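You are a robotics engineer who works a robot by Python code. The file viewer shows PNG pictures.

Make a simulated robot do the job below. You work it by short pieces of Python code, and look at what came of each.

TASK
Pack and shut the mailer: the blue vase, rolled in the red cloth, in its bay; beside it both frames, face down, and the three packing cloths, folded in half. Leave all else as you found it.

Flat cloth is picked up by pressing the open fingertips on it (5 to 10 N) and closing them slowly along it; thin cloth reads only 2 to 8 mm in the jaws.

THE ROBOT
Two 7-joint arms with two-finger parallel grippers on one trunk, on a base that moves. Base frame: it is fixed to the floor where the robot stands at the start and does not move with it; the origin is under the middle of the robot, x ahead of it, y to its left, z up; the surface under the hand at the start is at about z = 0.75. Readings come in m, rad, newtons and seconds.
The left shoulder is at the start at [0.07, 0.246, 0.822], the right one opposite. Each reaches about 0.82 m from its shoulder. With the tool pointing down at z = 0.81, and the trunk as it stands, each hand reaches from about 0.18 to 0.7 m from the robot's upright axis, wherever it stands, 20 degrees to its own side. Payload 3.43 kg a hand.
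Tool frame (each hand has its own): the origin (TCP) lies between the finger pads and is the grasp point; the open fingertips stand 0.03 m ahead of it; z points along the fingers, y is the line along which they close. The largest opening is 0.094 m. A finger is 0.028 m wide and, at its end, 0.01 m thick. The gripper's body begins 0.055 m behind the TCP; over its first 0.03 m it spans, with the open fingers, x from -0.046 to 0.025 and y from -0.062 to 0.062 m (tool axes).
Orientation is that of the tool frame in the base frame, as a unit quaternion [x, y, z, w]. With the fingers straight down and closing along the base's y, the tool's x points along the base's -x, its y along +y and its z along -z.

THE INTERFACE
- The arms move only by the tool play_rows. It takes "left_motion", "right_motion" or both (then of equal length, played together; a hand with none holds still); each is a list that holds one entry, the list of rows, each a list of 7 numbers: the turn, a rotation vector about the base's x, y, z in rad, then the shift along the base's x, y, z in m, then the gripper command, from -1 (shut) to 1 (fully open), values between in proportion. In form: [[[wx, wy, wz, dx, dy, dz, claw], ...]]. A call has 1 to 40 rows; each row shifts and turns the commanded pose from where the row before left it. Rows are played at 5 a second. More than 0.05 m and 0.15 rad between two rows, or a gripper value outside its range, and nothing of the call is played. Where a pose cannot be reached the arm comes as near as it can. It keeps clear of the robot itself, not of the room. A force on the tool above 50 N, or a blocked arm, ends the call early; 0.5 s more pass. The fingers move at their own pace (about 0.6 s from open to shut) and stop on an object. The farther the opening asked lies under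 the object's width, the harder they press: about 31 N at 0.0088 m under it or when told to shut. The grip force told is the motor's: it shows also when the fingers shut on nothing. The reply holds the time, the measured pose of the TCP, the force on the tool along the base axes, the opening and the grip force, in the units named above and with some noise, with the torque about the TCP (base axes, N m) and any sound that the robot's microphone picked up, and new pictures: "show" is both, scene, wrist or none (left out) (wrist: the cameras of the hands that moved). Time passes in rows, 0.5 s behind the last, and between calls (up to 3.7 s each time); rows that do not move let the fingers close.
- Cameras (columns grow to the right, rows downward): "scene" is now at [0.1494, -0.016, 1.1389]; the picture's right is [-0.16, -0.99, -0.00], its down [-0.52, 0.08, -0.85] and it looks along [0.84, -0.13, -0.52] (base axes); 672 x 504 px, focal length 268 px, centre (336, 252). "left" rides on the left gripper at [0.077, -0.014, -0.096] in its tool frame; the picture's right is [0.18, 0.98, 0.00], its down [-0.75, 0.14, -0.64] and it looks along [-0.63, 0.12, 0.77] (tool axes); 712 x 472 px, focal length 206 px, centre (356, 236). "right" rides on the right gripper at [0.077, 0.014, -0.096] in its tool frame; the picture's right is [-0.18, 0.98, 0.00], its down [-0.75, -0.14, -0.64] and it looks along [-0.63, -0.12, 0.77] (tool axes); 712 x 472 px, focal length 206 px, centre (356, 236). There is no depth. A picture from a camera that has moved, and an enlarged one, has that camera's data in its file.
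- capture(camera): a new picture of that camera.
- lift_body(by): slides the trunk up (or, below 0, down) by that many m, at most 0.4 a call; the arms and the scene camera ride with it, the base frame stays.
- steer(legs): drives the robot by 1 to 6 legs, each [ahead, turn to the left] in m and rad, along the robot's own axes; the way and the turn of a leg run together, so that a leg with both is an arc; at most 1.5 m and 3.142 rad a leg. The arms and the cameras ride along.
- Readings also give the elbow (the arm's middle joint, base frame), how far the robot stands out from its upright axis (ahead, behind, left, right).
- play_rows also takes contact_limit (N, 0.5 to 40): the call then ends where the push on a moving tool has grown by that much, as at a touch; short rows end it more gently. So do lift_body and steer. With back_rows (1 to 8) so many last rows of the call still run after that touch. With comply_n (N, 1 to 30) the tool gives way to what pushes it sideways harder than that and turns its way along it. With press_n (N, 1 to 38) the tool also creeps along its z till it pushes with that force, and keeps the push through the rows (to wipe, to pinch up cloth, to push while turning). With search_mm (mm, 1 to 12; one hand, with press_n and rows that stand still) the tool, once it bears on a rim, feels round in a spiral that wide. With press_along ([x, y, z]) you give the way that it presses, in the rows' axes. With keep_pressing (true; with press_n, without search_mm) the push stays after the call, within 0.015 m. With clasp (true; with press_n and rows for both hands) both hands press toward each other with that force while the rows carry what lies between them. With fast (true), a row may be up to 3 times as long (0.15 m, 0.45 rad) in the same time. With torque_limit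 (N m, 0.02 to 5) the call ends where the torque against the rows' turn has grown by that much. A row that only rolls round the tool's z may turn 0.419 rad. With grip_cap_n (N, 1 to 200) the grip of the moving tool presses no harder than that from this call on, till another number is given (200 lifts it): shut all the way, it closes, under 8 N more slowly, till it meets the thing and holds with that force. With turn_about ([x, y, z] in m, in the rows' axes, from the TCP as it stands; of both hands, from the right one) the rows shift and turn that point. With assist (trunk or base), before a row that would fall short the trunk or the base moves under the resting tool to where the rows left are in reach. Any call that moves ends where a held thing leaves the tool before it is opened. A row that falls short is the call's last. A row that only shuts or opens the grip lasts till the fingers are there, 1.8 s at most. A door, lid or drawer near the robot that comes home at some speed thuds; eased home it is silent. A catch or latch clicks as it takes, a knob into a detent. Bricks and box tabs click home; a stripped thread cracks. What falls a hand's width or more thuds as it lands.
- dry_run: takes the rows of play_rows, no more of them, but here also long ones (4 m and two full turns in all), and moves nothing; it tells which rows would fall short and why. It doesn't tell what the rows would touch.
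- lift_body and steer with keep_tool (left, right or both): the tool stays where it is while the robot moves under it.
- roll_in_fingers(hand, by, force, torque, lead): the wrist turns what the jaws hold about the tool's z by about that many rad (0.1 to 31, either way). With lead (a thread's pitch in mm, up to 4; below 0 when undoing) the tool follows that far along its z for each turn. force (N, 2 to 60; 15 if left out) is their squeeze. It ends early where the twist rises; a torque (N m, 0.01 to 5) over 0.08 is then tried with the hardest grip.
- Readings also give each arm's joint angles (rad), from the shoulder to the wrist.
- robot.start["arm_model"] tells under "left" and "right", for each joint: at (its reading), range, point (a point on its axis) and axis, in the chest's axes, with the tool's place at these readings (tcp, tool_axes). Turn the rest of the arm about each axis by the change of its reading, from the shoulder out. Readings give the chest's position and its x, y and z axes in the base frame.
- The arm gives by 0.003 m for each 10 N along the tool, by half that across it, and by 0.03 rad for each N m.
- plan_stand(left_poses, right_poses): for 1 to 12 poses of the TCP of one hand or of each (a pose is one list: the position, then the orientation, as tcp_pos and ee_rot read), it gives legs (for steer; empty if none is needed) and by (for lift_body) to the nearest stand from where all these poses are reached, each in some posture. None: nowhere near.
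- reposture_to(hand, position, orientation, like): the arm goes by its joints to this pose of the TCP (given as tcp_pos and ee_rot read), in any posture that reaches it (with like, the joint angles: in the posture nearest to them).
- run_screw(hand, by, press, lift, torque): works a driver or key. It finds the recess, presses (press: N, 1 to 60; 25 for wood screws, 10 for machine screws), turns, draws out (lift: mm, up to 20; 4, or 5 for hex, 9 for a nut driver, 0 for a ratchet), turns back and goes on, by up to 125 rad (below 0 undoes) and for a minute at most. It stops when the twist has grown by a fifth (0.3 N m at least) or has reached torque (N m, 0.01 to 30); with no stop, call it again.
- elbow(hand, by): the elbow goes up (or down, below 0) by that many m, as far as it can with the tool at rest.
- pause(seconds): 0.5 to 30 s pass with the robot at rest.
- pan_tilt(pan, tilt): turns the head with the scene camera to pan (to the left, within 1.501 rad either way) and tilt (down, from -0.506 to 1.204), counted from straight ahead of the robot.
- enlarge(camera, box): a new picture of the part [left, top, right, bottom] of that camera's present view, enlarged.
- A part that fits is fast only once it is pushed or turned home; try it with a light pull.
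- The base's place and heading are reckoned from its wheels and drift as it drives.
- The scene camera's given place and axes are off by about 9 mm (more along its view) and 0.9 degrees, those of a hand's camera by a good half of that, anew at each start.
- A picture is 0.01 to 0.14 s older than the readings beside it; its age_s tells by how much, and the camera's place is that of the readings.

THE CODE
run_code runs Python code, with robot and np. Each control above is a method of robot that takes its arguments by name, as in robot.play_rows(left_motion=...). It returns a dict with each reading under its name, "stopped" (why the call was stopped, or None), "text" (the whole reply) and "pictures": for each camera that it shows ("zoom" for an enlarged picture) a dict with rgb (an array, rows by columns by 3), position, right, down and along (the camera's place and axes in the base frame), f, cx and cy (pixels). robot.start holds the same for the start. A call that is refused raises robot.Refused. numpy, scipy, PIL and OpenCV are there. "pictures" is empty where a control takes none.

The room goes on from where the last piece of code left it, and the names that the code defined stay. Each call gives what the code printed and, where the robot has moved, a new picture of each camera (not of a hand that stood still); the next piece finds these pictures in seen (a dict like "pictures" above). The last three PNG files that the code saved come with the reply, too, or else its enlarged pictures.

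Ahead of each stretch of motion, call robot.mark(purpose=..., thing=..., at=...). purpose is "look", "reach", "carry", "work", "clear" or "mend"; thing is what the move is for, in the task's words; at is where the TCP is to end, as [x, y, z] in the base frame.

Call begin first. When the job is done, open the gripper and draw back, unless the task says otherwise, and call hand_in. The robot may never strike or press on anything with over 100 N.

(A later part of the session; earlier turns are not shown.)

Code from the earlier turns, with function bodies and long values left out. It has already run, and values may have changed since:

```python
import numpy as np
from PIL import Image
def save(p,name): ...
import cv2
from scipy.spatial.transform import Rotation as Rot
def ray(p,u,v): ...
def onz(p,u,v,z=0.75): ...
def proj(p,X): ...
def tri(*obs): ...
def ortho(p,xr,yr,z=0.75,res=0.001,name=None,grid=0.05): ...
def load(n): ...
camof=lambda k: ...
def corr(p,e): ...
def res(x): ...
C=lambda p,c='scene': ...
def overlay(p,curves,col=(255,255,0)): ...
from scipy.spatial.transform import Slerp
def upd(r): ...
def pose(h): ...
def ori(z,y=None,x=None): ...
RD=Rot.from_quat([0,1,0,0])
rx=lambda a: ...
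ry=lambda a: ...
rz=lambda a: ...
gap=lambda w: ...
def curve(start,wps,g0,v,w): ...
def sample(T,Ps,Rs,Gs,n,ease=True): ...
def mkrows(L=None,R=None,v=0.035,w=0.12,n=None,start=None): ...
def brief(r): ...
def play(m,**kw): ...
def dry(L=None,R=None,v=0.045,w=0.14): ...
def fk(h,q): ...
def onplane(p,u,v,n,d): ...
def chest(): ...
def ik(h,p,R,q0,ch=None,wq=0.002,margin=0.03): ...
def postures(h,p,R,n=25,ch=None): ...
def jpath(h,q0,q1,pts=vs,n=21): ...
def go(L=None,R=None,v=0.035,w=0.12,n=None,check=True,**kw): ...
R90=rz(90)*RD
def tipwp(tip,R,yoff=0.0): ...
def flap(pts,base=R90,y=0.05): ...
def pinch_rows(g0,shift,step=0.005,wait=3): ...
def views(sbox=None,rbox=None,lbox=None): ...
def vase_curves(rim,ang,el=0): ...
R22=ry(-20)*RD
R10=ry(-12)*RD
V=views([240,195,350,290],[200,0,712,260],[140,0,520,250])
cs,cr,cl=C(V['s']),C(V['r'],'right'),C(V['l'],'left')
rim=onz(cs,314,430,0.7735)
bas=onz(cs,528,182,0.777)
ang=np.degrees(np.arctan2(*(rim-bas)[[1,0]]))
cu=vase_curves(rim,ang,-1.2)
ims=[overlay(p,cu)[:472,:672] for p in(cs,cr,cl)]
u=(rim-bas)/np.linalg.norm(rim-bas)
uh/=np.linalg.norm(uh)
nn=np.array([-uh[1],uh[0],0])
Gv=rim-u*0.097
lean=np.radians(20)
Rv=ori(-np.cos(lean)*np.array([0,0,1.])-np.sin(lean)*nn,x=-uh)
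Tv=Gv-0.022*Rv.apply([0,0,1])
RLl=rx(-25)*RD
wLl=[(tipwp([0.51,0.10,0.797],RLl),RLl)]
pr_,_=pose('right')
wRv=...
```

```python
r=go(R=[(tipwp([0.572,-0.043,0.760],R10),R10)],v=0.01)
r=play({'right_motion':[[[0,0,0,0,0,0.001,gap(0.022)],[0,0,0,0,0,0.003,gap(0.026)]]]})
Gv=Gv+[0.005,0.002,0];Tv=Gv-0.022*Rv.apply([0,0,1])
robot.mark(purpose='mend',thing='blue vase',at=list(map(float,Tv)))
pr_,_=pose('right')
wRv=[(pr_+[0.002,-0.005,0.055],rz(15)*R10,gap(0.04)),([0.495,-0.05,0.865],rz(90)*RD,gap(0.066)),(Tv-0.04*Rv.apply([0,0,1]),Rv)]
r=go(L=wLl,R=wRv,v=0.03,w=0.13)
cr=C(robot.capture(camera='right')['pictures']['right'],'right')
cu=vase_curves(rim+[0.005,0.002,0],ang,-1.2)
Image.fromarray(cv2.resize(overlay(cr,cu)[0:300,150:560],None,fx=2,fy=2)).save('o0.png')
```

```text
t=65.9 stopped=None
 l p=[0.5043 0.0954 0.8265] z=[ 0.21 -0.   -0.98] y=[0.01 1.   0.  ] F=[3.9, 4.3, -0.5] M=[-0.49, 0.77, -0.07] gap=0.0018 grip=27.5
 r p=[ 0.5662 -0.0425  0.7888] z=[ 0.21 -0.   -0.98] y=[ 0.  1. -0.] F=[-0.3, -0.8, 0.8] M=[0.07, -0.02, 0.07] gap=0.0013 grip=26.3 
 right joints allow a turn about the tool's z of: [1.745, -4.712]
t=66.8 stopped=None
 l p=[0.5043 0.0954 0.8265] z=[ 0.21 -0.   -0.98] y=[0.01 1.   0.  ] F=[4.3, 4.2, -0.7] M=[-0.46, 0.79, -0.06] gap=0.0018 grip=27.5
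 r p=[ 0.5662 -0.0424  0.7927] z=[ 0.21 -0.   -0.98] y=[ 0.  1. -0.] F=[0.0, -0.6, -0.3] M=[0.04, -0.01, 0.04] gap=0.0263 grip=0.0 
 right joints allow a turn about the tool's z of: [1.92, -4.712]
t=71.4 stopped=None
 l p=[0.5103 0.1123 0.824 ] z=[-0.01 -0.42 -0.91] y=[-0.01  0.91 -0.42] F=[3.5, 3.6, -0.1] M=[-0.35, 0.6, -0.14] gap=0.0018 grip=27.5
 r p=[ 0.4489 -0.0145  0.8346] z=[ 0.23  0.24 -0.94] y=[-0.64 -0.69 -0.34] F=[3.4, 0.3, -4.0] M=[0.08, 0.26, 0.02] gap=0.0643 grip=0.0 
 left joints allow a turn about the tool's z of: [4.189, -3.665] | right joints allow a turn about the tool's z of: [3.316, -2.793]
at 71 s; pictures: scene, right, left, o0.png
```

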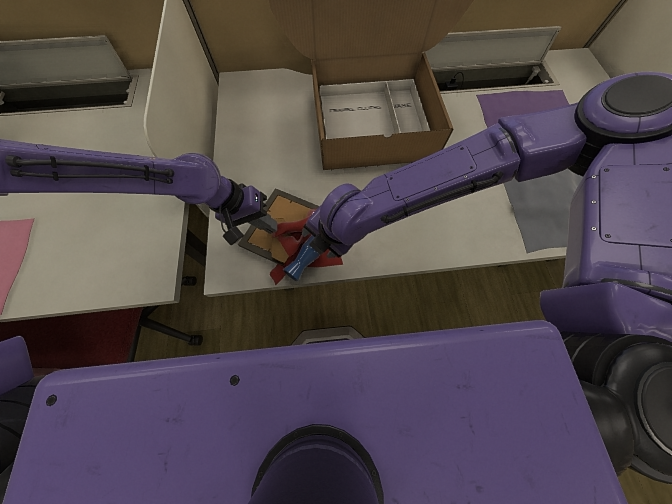

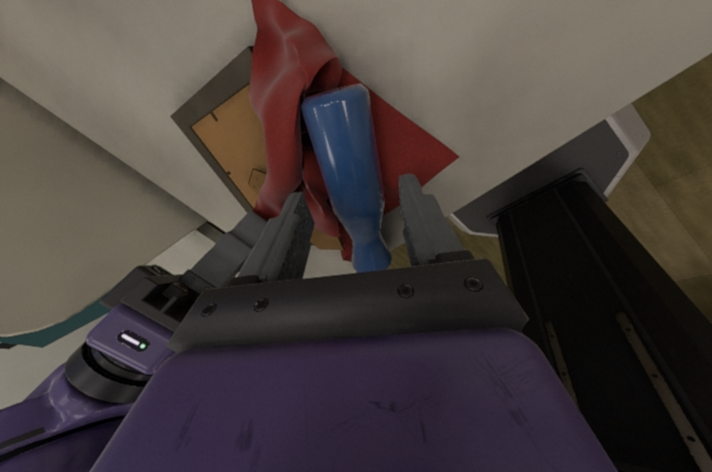

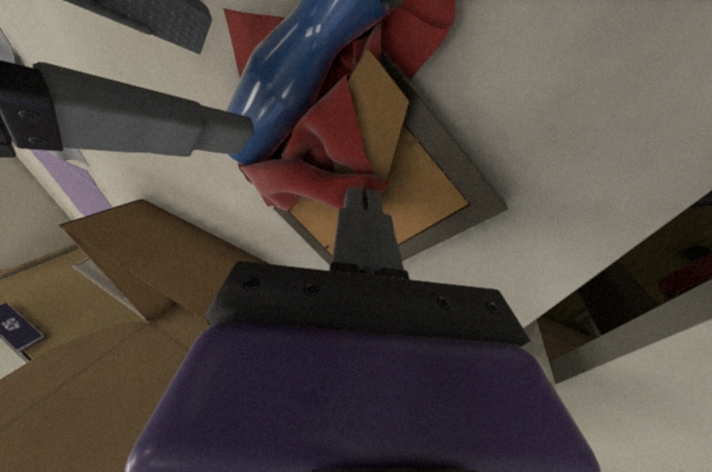

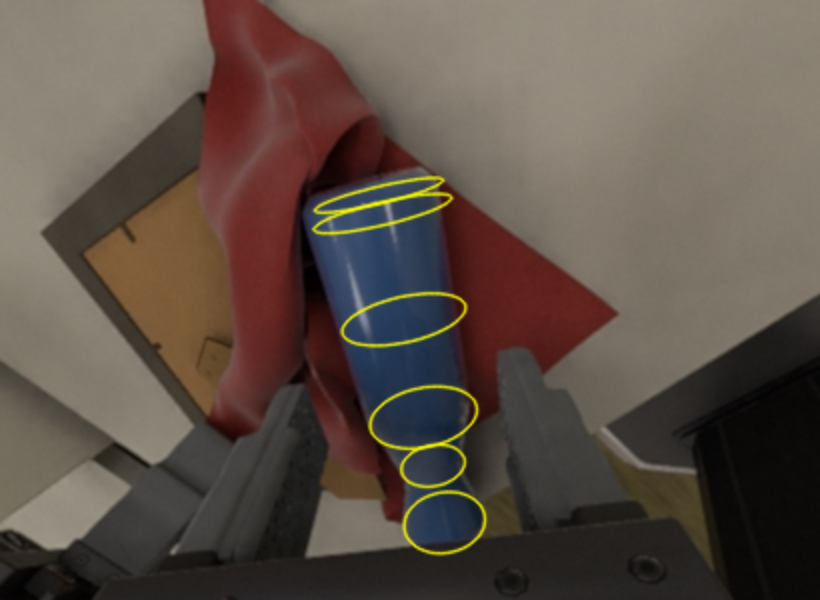

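```python
Tv=Tv-0.0025*nn
r=go(R=[(Tv,Rv)],v=0.015,contact_limit=6)
r=play({'right_motion':[[[0,0,0,0,0,0,-1]]*2]},grip_cap_n=20)
V=views(None,[200,40,512,280],[160,0,460,220])
```

```text
t=73.7 stopped=None
 l p=[0.5104 0.1125 0.8239] z=[-0.   -0.42 -0.91] y=[-0.01  0.91 -0.42] F=[4.1, 3.6, 0.1] M=[-0.33, 0.69, -0.18] gap=0.0018 grip=27.1
 r p=[ 0.4607 -0.0022  0.7956] z=[ 0.24  0.25 -0.94] y=[-0.65 -0.68 -0.34] F=[0.0, -0.1, 0.2] M=[-0.01, 0.0, 0.02] gap=0.0643 grip=0.0 
 right joints allow a turn about the tool's z of: [3.316, -3.665]
t=75.1 stopped=None
 l p=[0.5104 0.1125 0.824 ] z=[-0.   -0.42 -0.91] y=[-0.01  0.91 -0.42] F=[3.7, 3.2, 0.3] M=[-0.28, 0.63, -0.15] gap=0.0018 grip=27.0
 r p=[ 0.461  -0.0021  0.7956] z=[ 0.24  0.25 -0.94] y=[-0.65 -0.68 -0.34] F=[-0.3, -0.3, 0.3] M=[-0.02, -0.01, 0.01] gap=0.0469 grip=18.3 
 right joints allow a turn about the tool's z of: [3.316, -3.665]
at 75 s; pictures: scene, right, 157_zoom.png, 158_zoom.png
```

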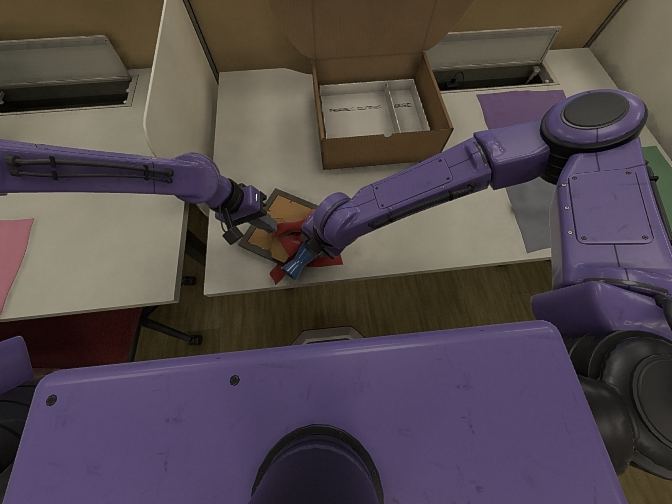

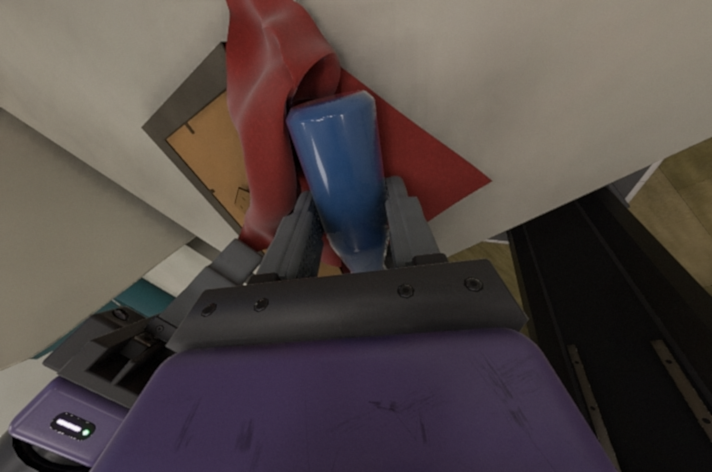

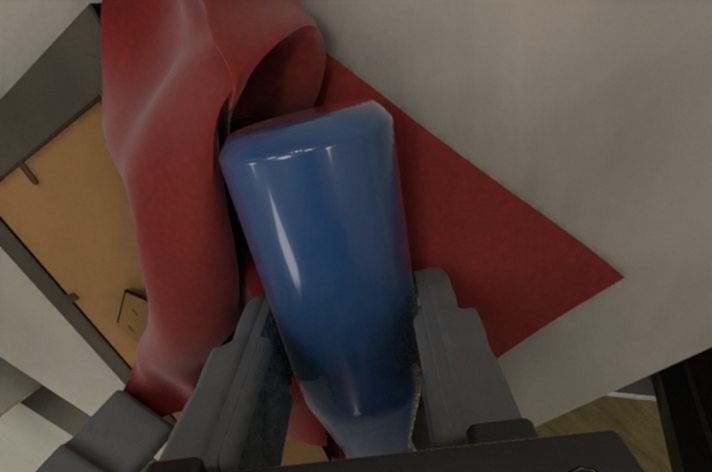

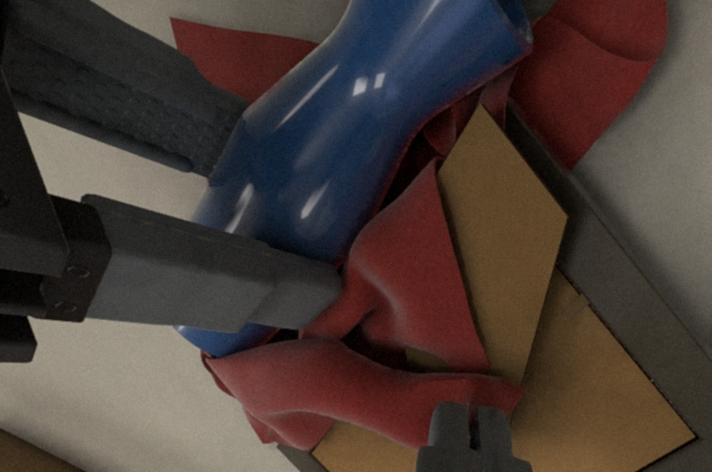

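```python
r=go(R=[(Tv+0.006*nn+[0,0,0.03],Rv)],v=0.008)
V=views(None,[200,40,512,280],[160,0,460,220])
```

```text
t=76.8 stopped=None
 l p=[0.5105 0.1124 0.8239] z=[-0.01 -0.42 -0.91] y=[-0.01  0.91 -0.42] F=[3.9, 3.9, 0.1] M=[-0.37, 0.65, -0.18] gap=0.0018 grip=26.6
 r p=[ 0.4576 -0.0074  0.8268] z=[ 0.23  0.25 -0.94] y=[-0.64 -0.68 -0.34] F=[-0.7, -0.3, -1.8] M=[0.02, -0.1, -0.02] gap=0.0469 grip=18.6 
 right joints allow a turn about the tool's z of: [3.316, -2.793]
at 77 s; pictures: scene, right, 162_zoom.png, 163_zoom.png
```

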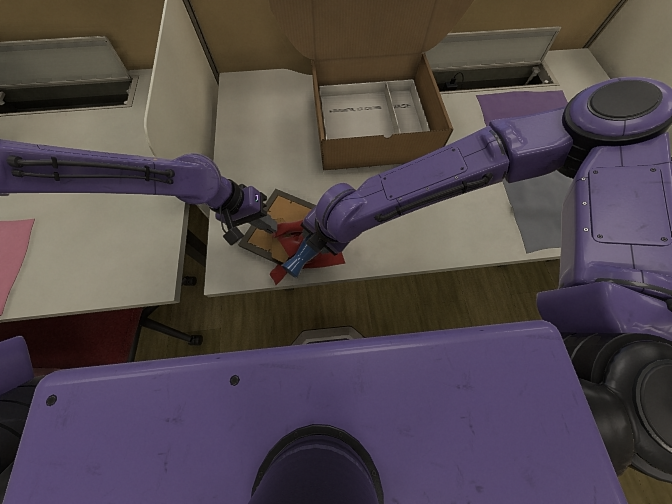

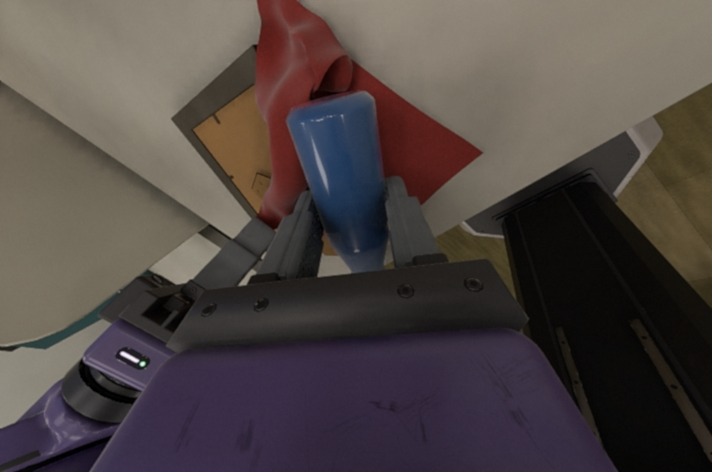

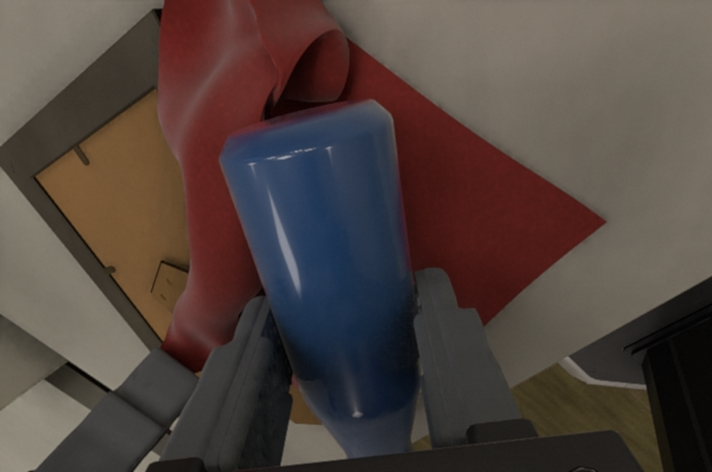

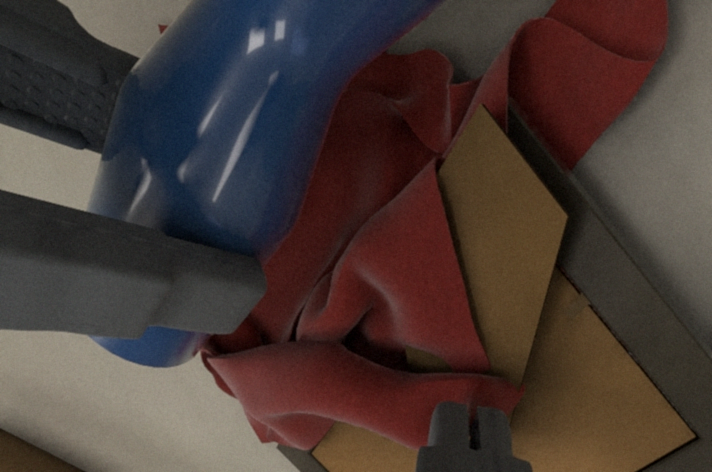

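```python
Tp=np.array([0.50,-0.218,0.7965])
robot.mark(purpose='carry',thing='blue vase',at=list(map(float,Tp)))
r=go(R=[([0.475,-0.10,0.835],Slerp([0,1],Rot.concatenate([Rv,R90]))(0.6)),(Tp+[0,0.004,0.018],R90),(Tp+[0,0,0.008],R90)],v=0.022,w=0.1)
r=go(R=[(Tp+[0,0,-0.006],R90)],v=0.002,contact_limit=3.5)
r=play({'right_motion':[[[0,0,0,0,0,0,gap(0.054)],[0,0,0,0,0,0.0,gap(0.064)],[0,0,0,0,0,0.0,gap(0.074)],[0,0,0,0,0,0.0,gap(0.08)]]]},show='wrist')
save(r['pictures']['right'],'o0.png')
```

```text
t=79.8 stopped=None
 l p=[0.5105 0.1123 0.8239] z=[-0.01 -0.42 -0.91] y=[-0.01  0.91 -0.42] F=[3.6, 3.2, 0.4] M=[-0.27, 0.62, -0.16] gap=0.0018 grip=27.8
 r p=[ 0.4993 -0.2174  0.8047] z=[-0.   -0.01 -1.  ] y=[-1.  0. -0.] F=[-0.8, 0.3, -0.4] M=[0.0, -0.1, 0.0] gap=0.0469 grip=17.8 
 right joints allow a turn about the tool's z of: [4.887, -2.967]
t=81.8 stopped=stopped in row 8 (right hand): the force on the tool changed by as much as was asked; the commanded pose now lies on the row's line, as far along as the tool got
 l p=[0.5105 0.1123 0.8238] z=[-0.01 -0.42 -0.91] y=[-0.01  0.91 -0.42] F=[3.8, 3.6, -0.1] M=[-0.36, 0.66, -0.18] gap=0.0018 grip=27.3
 r p=[ 0.5004 -0.2181  0.7969] z=[ 0.  0. -1.] y=[-1.  0.  0.] F=[-0.3, 0.0, -1.6] M=[-0.01, -0.05, -0.01] gap=0.0469 grip=18.5 
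 right joints allow a turn about the tool's z of: [5.061, -2.793] | stopped in row 8 (right hand): the force on the tool changed by as much as was asked; the commanded pose now lies on the row's line, as far along as the tool got
t=83.2 stopped=None
 l p=[0.5104 0.1124 0.8239] z=[-0.01 -0.42 -0.91] y=[-0.01  0.91 -0.42] F=[3.5, 3.3, 0.1] M=[-0.29, 0.61, -0.17] gap=0.0018 grip=27.5
 r p=[ 0.4998 -0.218   0.7969] z=[ 0. -0. -1.] y=[-1.  0. -0.] F=[-0.2, -0.2, -0.2] M=[0.01, -0.05, -0.01] gap=0.0799 grip=0.1 
 right joints allow a turn about the tool's z of: [5.061, -2.793]
at 83 s; pictures: scene, right, o0.png
```

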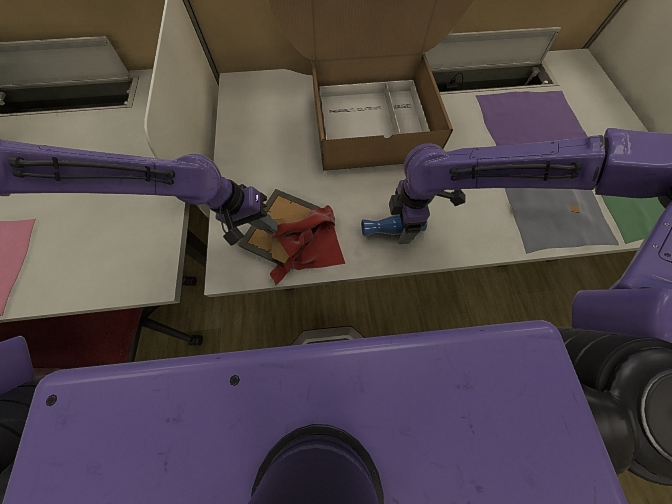

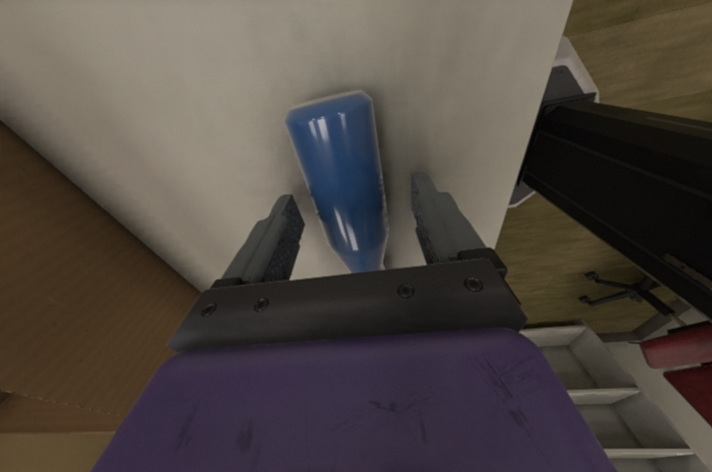

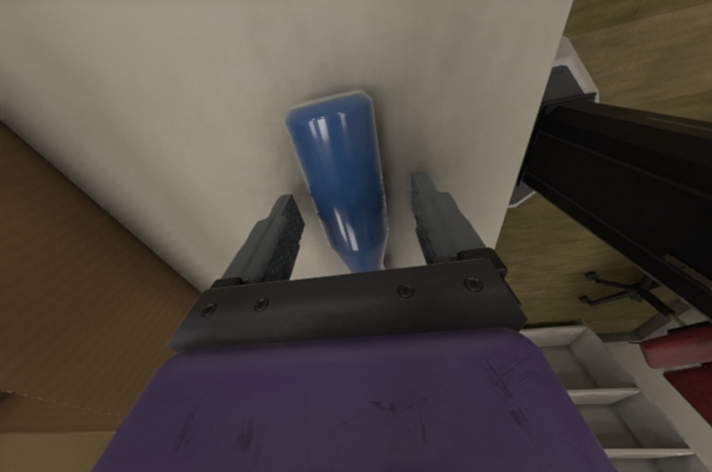

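```python
V=views([235,180,355,290],None,[270,20,510,260])
z2=robot.enlarge(camera='scene',box=[262,205,322,255])['pictures']['zoom']
ortho(C(V['s']),(0.35,0.66),(-0.10,0.26),z=0.768,res=0.0005,grid=0.05,name='o0.png')
save(z2,'z2.png');save(V['l'],'z3.png')
```

```text
at 83 s; pictures: o0.png, z2.png, z3.png
```

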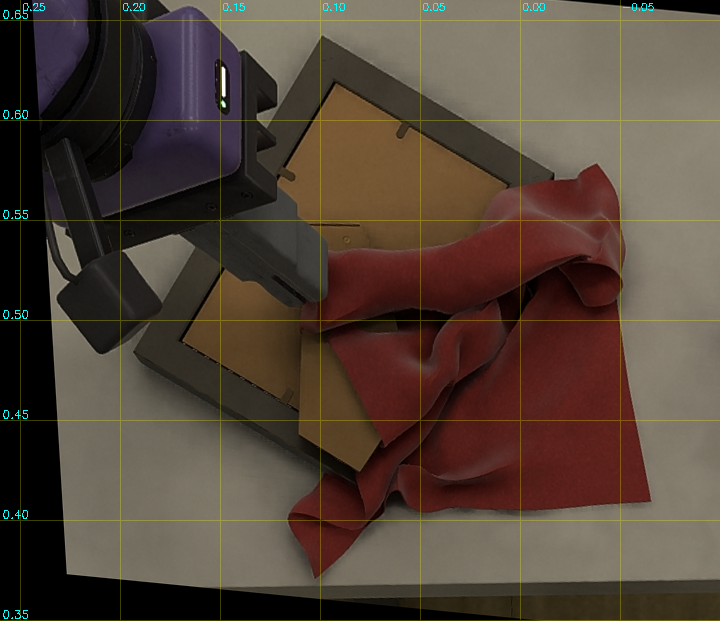

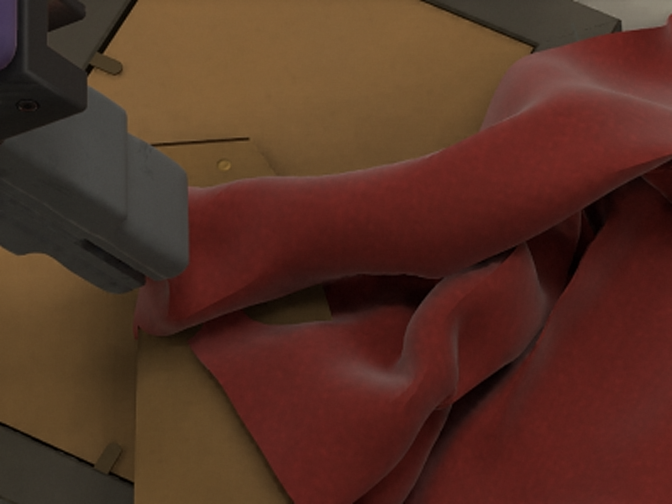

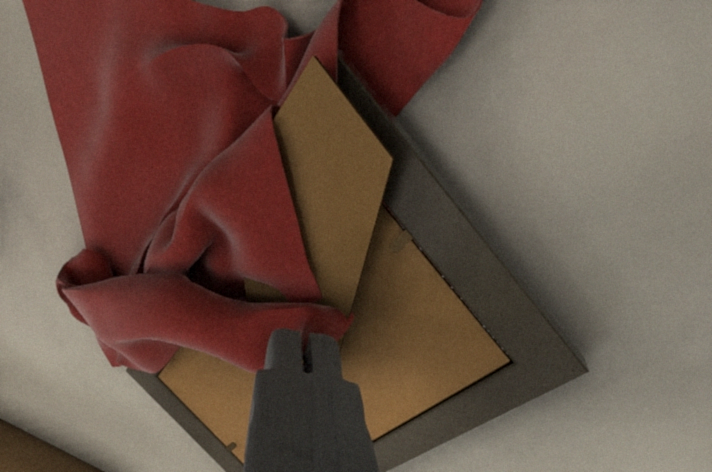

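```python
Rh=rz(149)*RD
Th=np.array([0.608,0.060,0.768+0.03])
robot.mark(purpose='mend',thing='frame',at=list(map(float,Th)))
RLp=rx(-20)*ry(-15)*RD
pr_,_=pose('right')
wR=[(pr_+[0,0,0.055],R90),([0.57,-0.08,0.86],rz(125)*RD,gap(0.06)),(Th+[0,0,0.03],Rh),(Th+[0,0,0.005],Rh)]
wL=[(tipwp([0.485,0.08,0.792],RLp),RLp),(tipwp([0.483,0.072,0.79],RLp),RLp)]
r=go(L=wL,R=wR,v=0.03,w=0.12)
V=views([235,180,355,290],[200,20,512,280],[200,20,510,260])
```

```text
t=86.6 stopped=None
 l p=[0.4754 0.0823 0.8177] z=[ 0.26 -0.33 -0.91] y=[ 0.01  0.94 -0.34] F=[4.4, 4.4, 0.8] M=[-0.34, 0.74, -0.28] gap=0.0018 grip=27.4
 r p=[0.6081 0.0605 0.8032] z=[-0.  0. -1.] y=[-0.51 -0.86  0.  ] F=[0.4, 0.3, -1.5] M=[-0.05, 0.02, -0.04] gap=0.0588 grip=0.1 
 left joints allow a turn about the tool's z of: [6.109, -1.047] | right joints allow a turn about the tool's z of: [4.538, -1.92]
at 87 s; pictures: scene, right, left, 176_zoom.png, 177_zoom.png, 178_zoom.png
```

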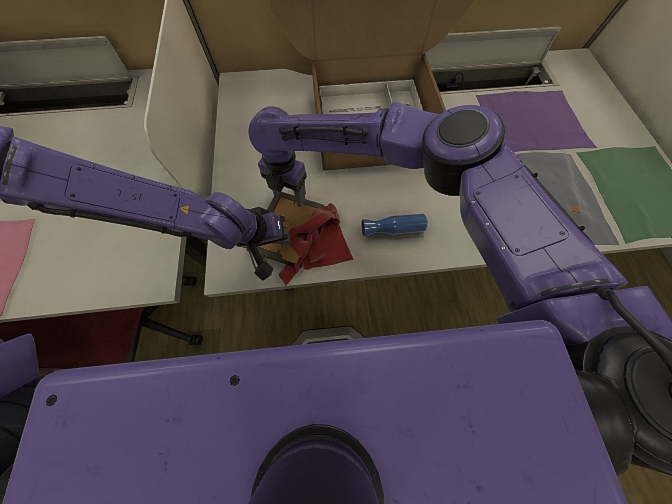

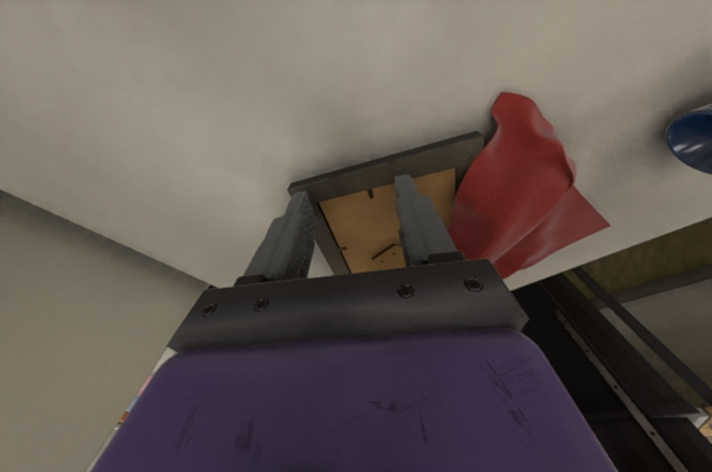

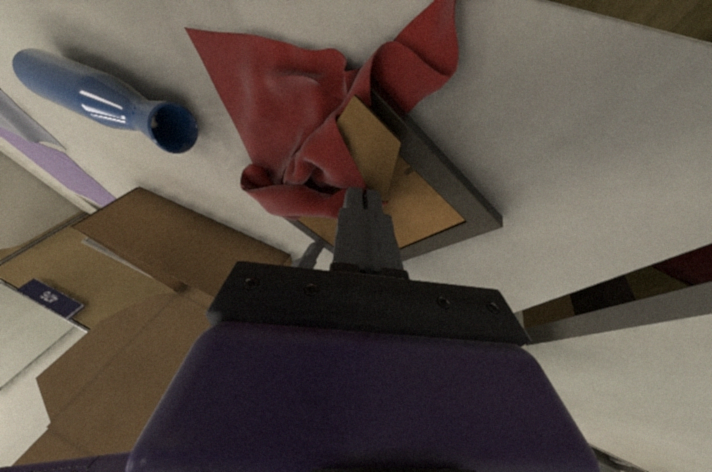

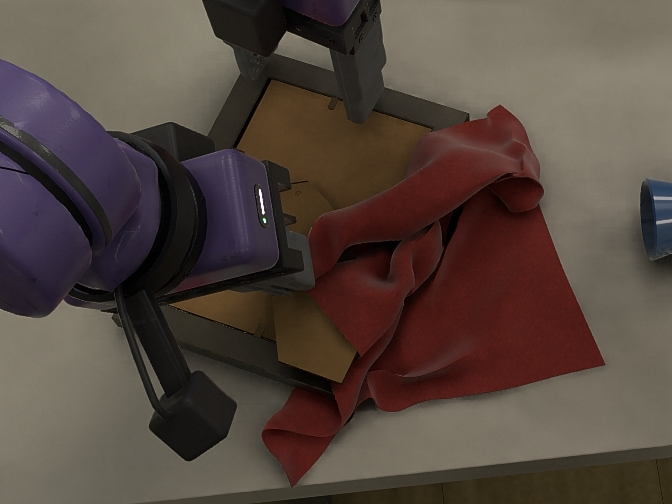

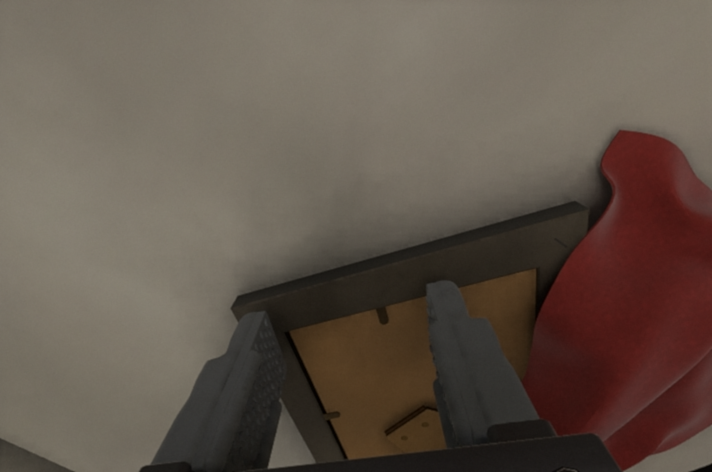

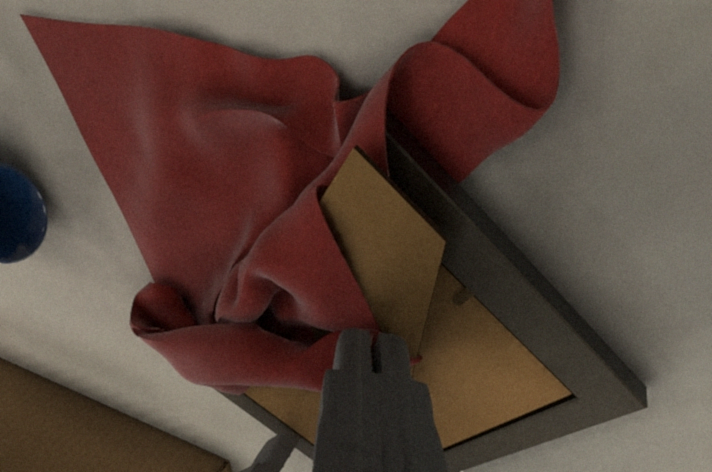

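```python
cr=C(V['r'],'right')
A_=onz(cr,233,307,0.768);B_=onz(cr,588,209,0.768);print(A_,B_,np.linalg.norm(A_-B_))
e=(A_-B_)/np.linalg.norm(A_-B_);inw=np.array([-e[1],e[0],0]);print(e,inw)
ctr=B_+e*0.085+inw*0.011
yaw=np.degrees(np.arctan2(-inw[1],-inw[0]))+180;print(ctr,yaw)
Rh=rz(yaw)*RD
r=go(R=[([ctr[0],ctr[1],0.802],Rh)],v=0.01)
r=play({'right_motion':[[[0,0,0,0,0,0,gap(0.06)]]*5]},press_n=9,keep_pressing=True)
V=views([235,180,355,290],[200,20,512,280])
```

```text
[0.6455 0.0917 0.768 ] [ 0.5904 -0.024   0.768 ] 0.1280910578140831
[0.4297 0.903  0.    ] [-0.903   0.4297  0.    ]
[0.617  0.0575 0.768 ] 154.55054803227455
t=87.4 stopped=None
 l p=[0.4754 0.0823 0.8177] z=[ 0.26 -0.33 -0.91] y=[ 0.    0.94 -0.34] F=[4.1, 4.5, 0.4] M=[-0.37, 0.69, -0.27] gap=0.0018 grip=27.2
 r p=[0.617  0.0573 0.8019] z=[ 0. -0. -1.] y=[-0.43 -0.9  -0.  ] F=[0.8, 0.5, -1.3] M=[-0.07, 0.09, -0.05] gap=0.0588 grip=0.0 
 right joints allow a turn about the tool's z of: [4.538, -1.92]
t=88.6 stopped=None
 l p=[0.4743 0.0823 0.8182] z=[ 0.26 -0.33 -0.91] y=[ 0.01  0.94 -0.34] F=[4.8, 4.2, 0.6] M=[-0.3, 0.77, -0.28] gap=0.0018 grip=26.6
 r p=[0.6172 0.0576 0.7932] z=[ 0. -0. -1.] y=[-0.43 -0.9  -0.  ] F=[1.2, 0.4, 12.7] M=[-0.03, 0.25, -0.04] gap=0.0588 grip=0.2 
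 right joints allow a turn about the tool's z of: [4.538, -1.745]
at 89 s; pictures: scene, right, 183_zoom.png, 184_zoom.png
```

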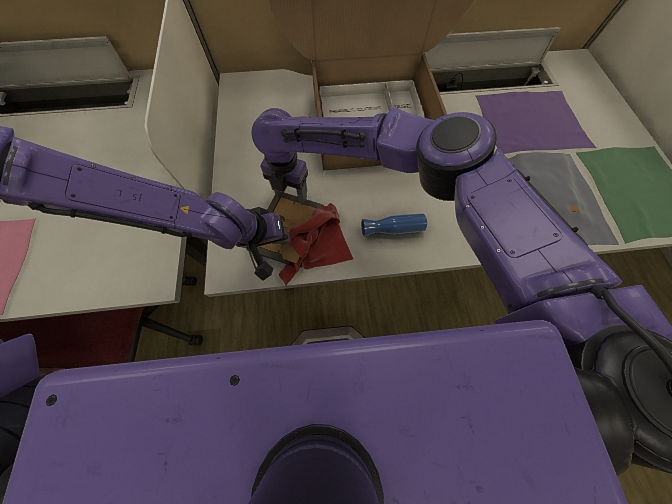

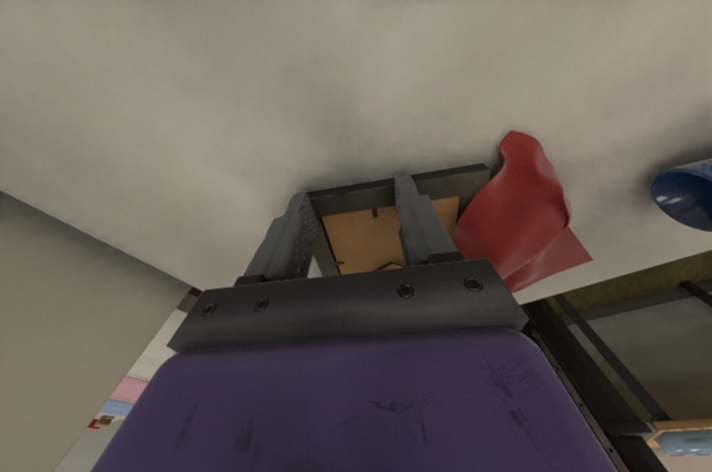

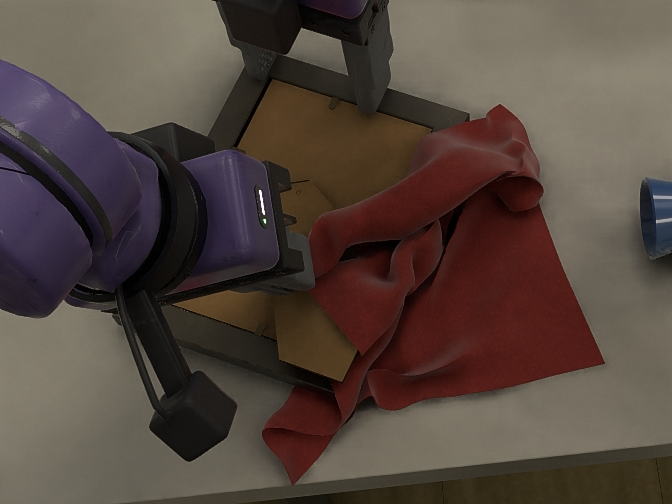

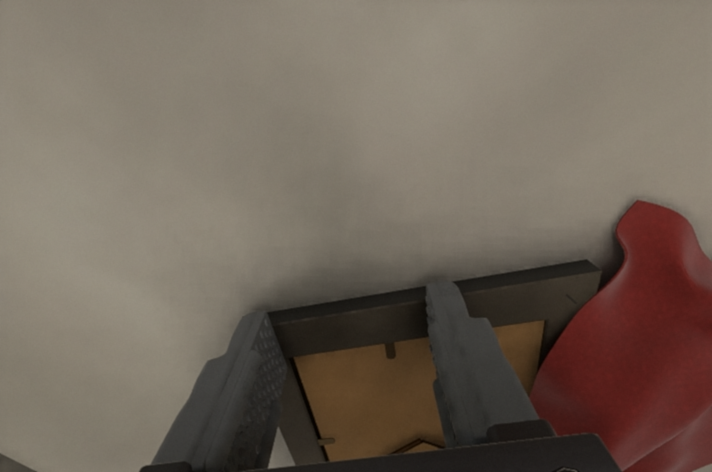

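```python
robot.mark(purpose='mend',thing='red cloth',at=[0.445,0.03,0.812])
p,R=pose('left')
r=go(L=[(p+[-0.03,-0.055,-0.008],R)],v=0.004,contact_limit=8)
V=views([235,180,355,290],None,[200,20,510,260])
```

```text
t=92.6 stopped=None
 l p=[0.4455 0.0281 0.8103] z=[ 0.26 -0.33 -0.91] y=[ 0.01  0.94 -0.34] F=[2.0, 3.3, 0.0] M=[0.09, -0.04, 0.02] gap=0.0019 grip=27.6
 r p=[0.6168 0.0571 0.793 ] z=[ 0. -0. -1.] y=[-0.42 -0.91  0.  ] F=[0.0, -1.5, 9.2] M=[-0.16, 0.26, 0.11] gap=0.0591 grip=0.8 
 left joints allow a turn about the tool's z of: [6.283, -0.873]
at 93 s; pictures: scene, left, 188_zoom.png, 189_zoom.png
```

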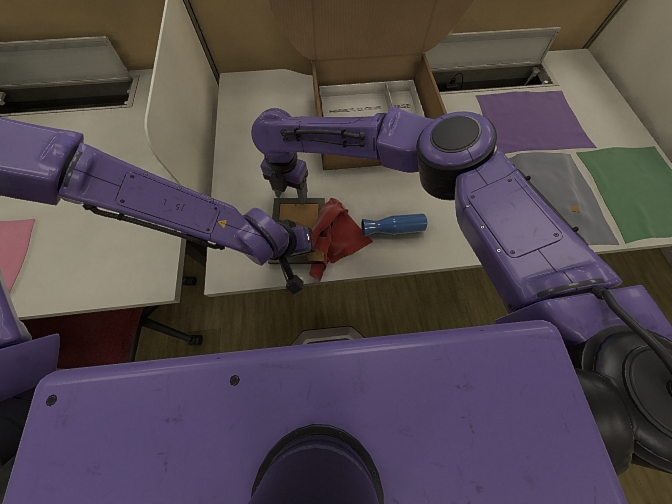

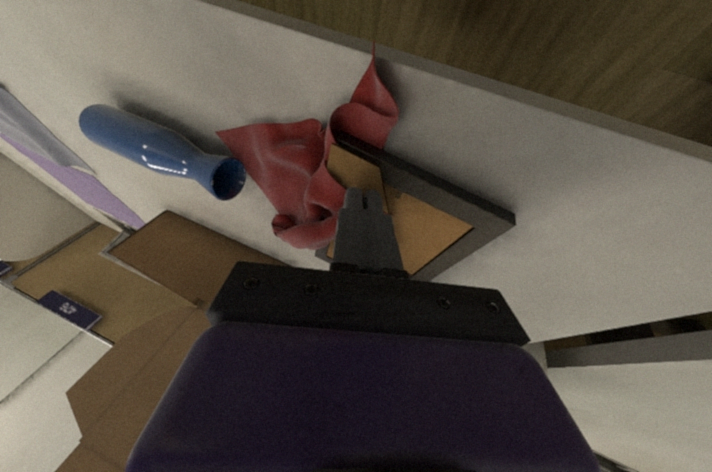

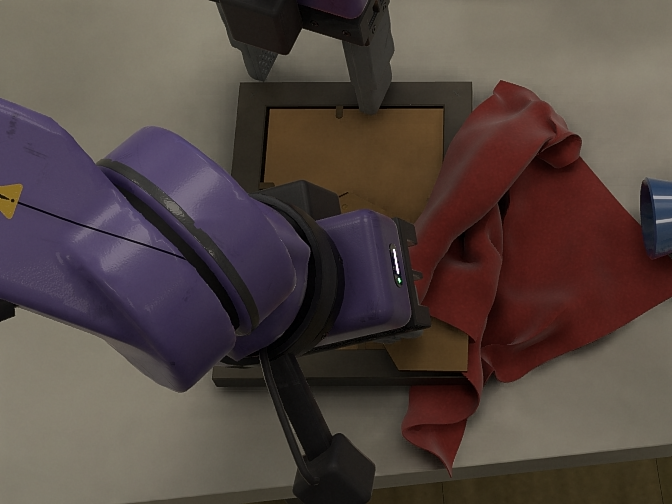

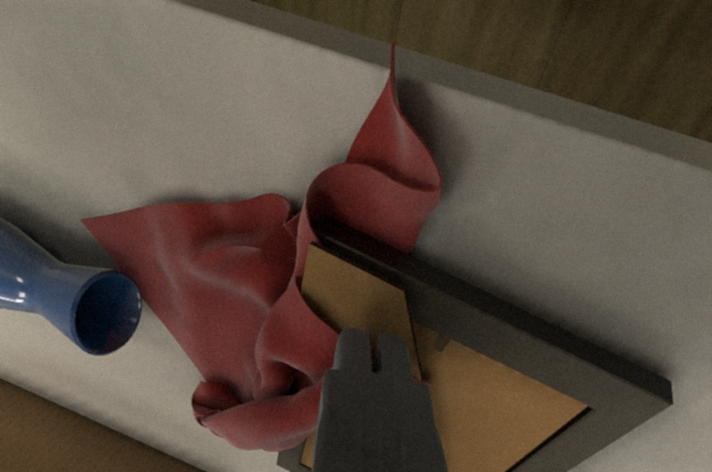

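```python
RLq=rx(-15)*ry(5)*RD
r=go(L=[(tipwp([0.423,0.022,0.783],RLq),RLq)],v=0.004,w=0.05,contact_limit=8)
V=views([235,180,355,290],None,[200,20,510,260])
```

```text
t=96.7 stopped=None
 l p=[0.4276 0.0289 0.8123] z=[-0.08 -0.27 -0.96] y=[-0.    0.96 -0.27] F=[5.1, 0.0, -1.5] M=[-0.05, -0.34, 0.09] gap=0.0018 grip=27.2
 r p=[0.6156 0.0577 0.7928] z=[-0.01 -0.   -1.  ] y=[-0.43 -0.9   0.01] F=[-3.7, 0.7, 6.1] M=[-0.2, 0.43, -0.2] gap=0.0592 grip=0.4 
 left joints allow a turn about the tool's z of: [4.712, -3.142]
at 97 s; pictures: scene, left, 193_zoom.png, 194_zoom.png
```

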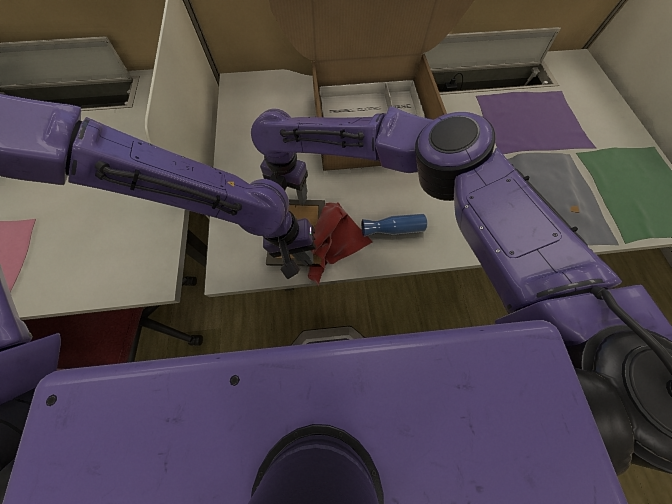

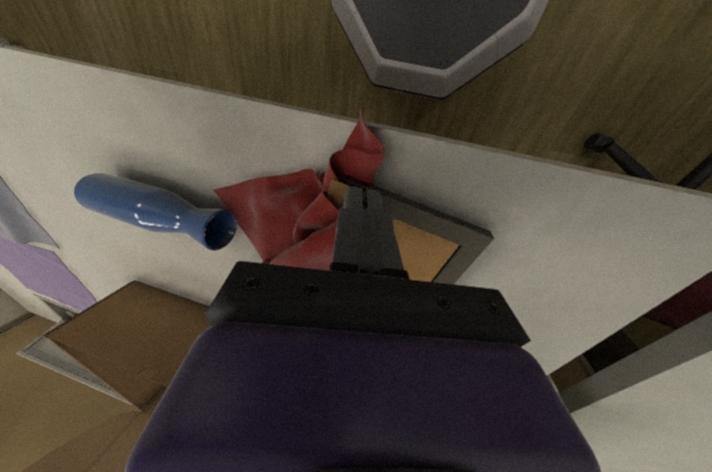

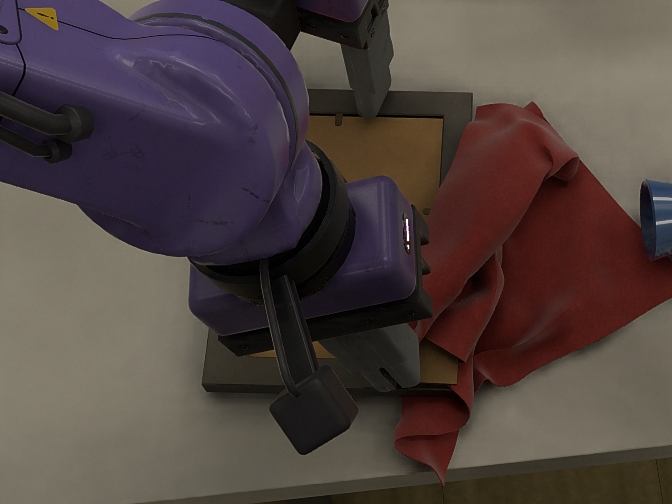

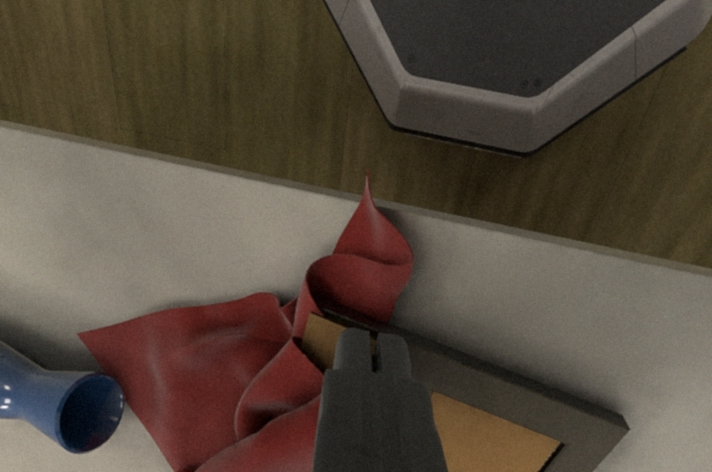

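```python
r=play({'right_motion':[[[0,0,0,0,0,0,gap(0.06)]]*3]},press_n=15,keep_pressing=True)
r=go(L=[(tipwp([0.400,0.022,0.784],RLq),RLq)],v=0.002,w=0.05,contact_limit=5)
V=views([235,180,355,290],[200,120,512,280],[200,20,510,260])
```

```text
t=98.7 stopped=None
 l p=[0.4274 0.0286 0.8124] z=[-0.08 -0.27 -0.96] y=[-0.    0.96 -0.27] F=[6.2, 0.3, -1.3] M=[-0.04, -0.28, 0.08] gap=0.0018 grip=27.6
 r p=[0.6155 0.0578 0.7926] z=[-0.01 -0.01 -1.  ] y=[-0.43 -0.9   0.01] F=[-3.8, 0.9, 14.9] M=[-0.39, 0.52, -0.22] gap=0.0591 grip=0.2 
 right joints allow a turn about the tool's z of: [4.538, -1.745]
t=100.8 stopped=stopped in row 8 (left hand): the force on the tool changed by as much as was asked; the commanded pose now lies on the row's line, as far along as the tool got
 l p=[0.4216 0.0289 0.8127] z=[-0.07 -0.27 -0.96] y=[-0.01  0.96 -0.27] F=[6.4, -0.1, -0.7] M=[0.03, -0.24, 0.07] gap=0.0018 grip=26.9
 r p=[0.6145 0.0579 0.7925] z=[-0.01 -0.01 -1.  ] y=[-0.43 -0.9   0.01] F=[-5.6, 0.5, 14.7] M=[-0.35, 0.62, -0.34] gap=0.0593 grip=0.7 
 left joints allow a turn about the tool's z of: [4.712, -3.142] | stopped in row 8 (left hand): the force on the tool changed by as much as was asked; the commanded pose now lies on the row's line, as far along as the tool got
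at 101 s; pictures: scene, left, 199_zoom.png, 200_zoom.png, 201_zoom.png
```

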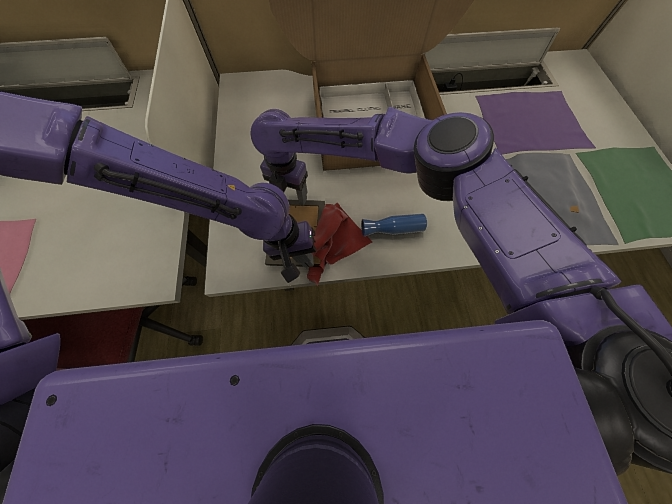

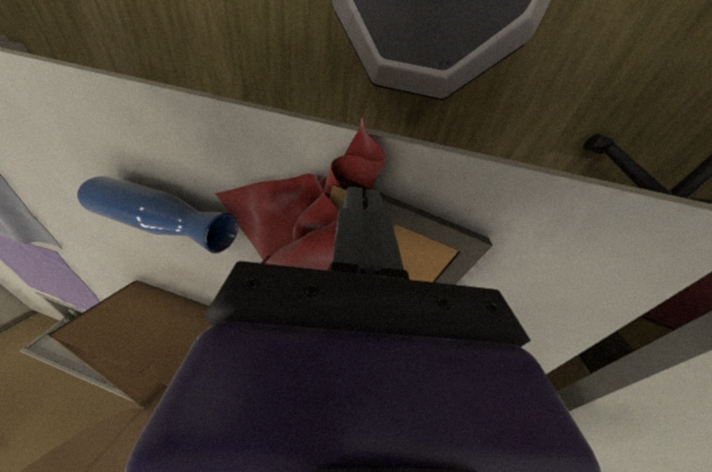

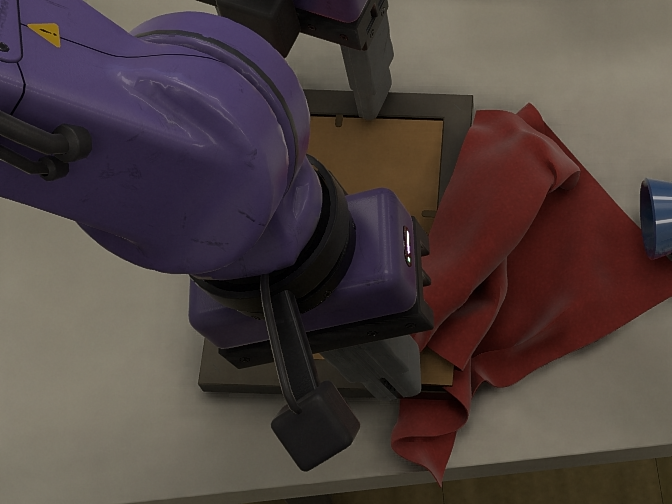

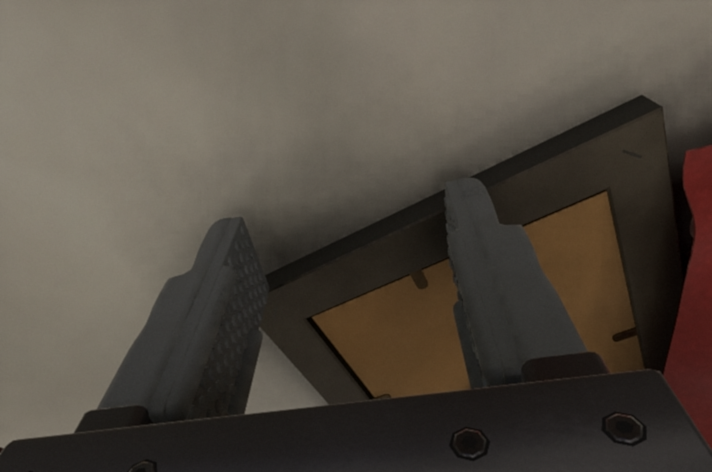

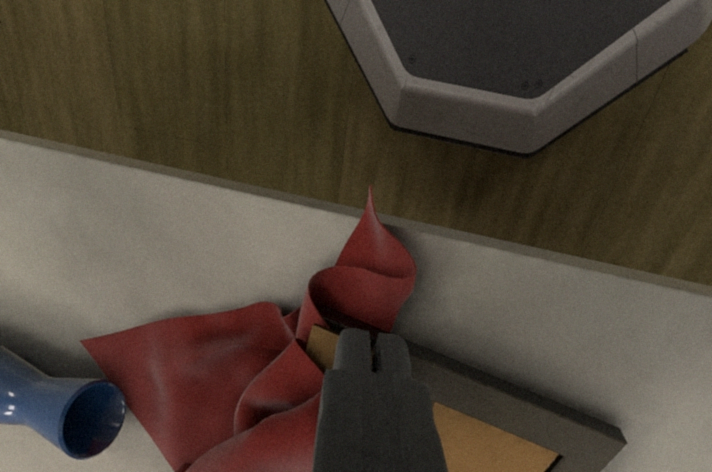

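```python
RLs=rx(-20)*ry(-10)*RD
r=go(L=[(tipwp([0.442,0.02,0.786],RLs),RLs)],v=0.01)
Rh2=ry(20)*rz(180)*RD;print(Rh2.as_matrix())
pr_,_=pose('right')
T2=tipwp([0.540,0.047,0.770],Rh2)
robot.mark(purpose='mend',thing='frame',at=list(map(float,T2)))
r=go(R=[(pr_+[-0.003,0,0.018],Rh),(T2+[0.005,0,0.012],Rh2,gap(0.05)),(T2,Rh2)],v=0.02,w=0.1)
V=views([235,180,355,290],[260,150,450,280],[200,20,510,260])
```

```text
t=102.7 stopped=None
 l p=[0.4343 0.0304 0.8133] z=[ 0.16 -0.33 -0.93] y=[ 0.    0.94 -0.33] F=[-0.3, 0.9, 0.0] M=[0.08, 0.07, 0.03] gap=0.0018 grip=27.6
 r p=[0.615  0.0577 0.7925] z=[-0.01 -0.01 -1.  ] y=[-0.43 -0.9   0.01] F=[-2.3, -0.1, 16.0] M=[-0.41, 0.55, -0.12] gap=0.0591 grip=0.8 
 left joints allow a turn about the tool's z of: [6.283, -0.873]
[[ 0.9397 -0.     -0.342 ]
 [-0.     -1.      0.    ]
 [-0.342   0.     -0.9397]]
t=104.9 stopped=None
 l p=[0.4351 0.0305 0.8126] z=[ 0.15 -0.33 -0.93] y=[ 0.    0.94 -0.33] F=[0.1, -0.3, 0.2] M=[0.12, 0.06, 0.02] gap=0.0018 grip=27.3
 r p=[0.553  0.0464 0.7945] z=[-0.34  0.01 -0.94] y=[ 0.   -1.   -0.01] F=[2.0, -1.0, 12.3] M=[-0.35, 0.04, -0.02] gap=0.0499 grip=0.4 
 right joints allow a turn about the tool's z of: [5.061, -1.571]
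at 105 s; pictures: scene, right, left, 207_zoom.png, 208_zoom.png, 209_zoom.png
```

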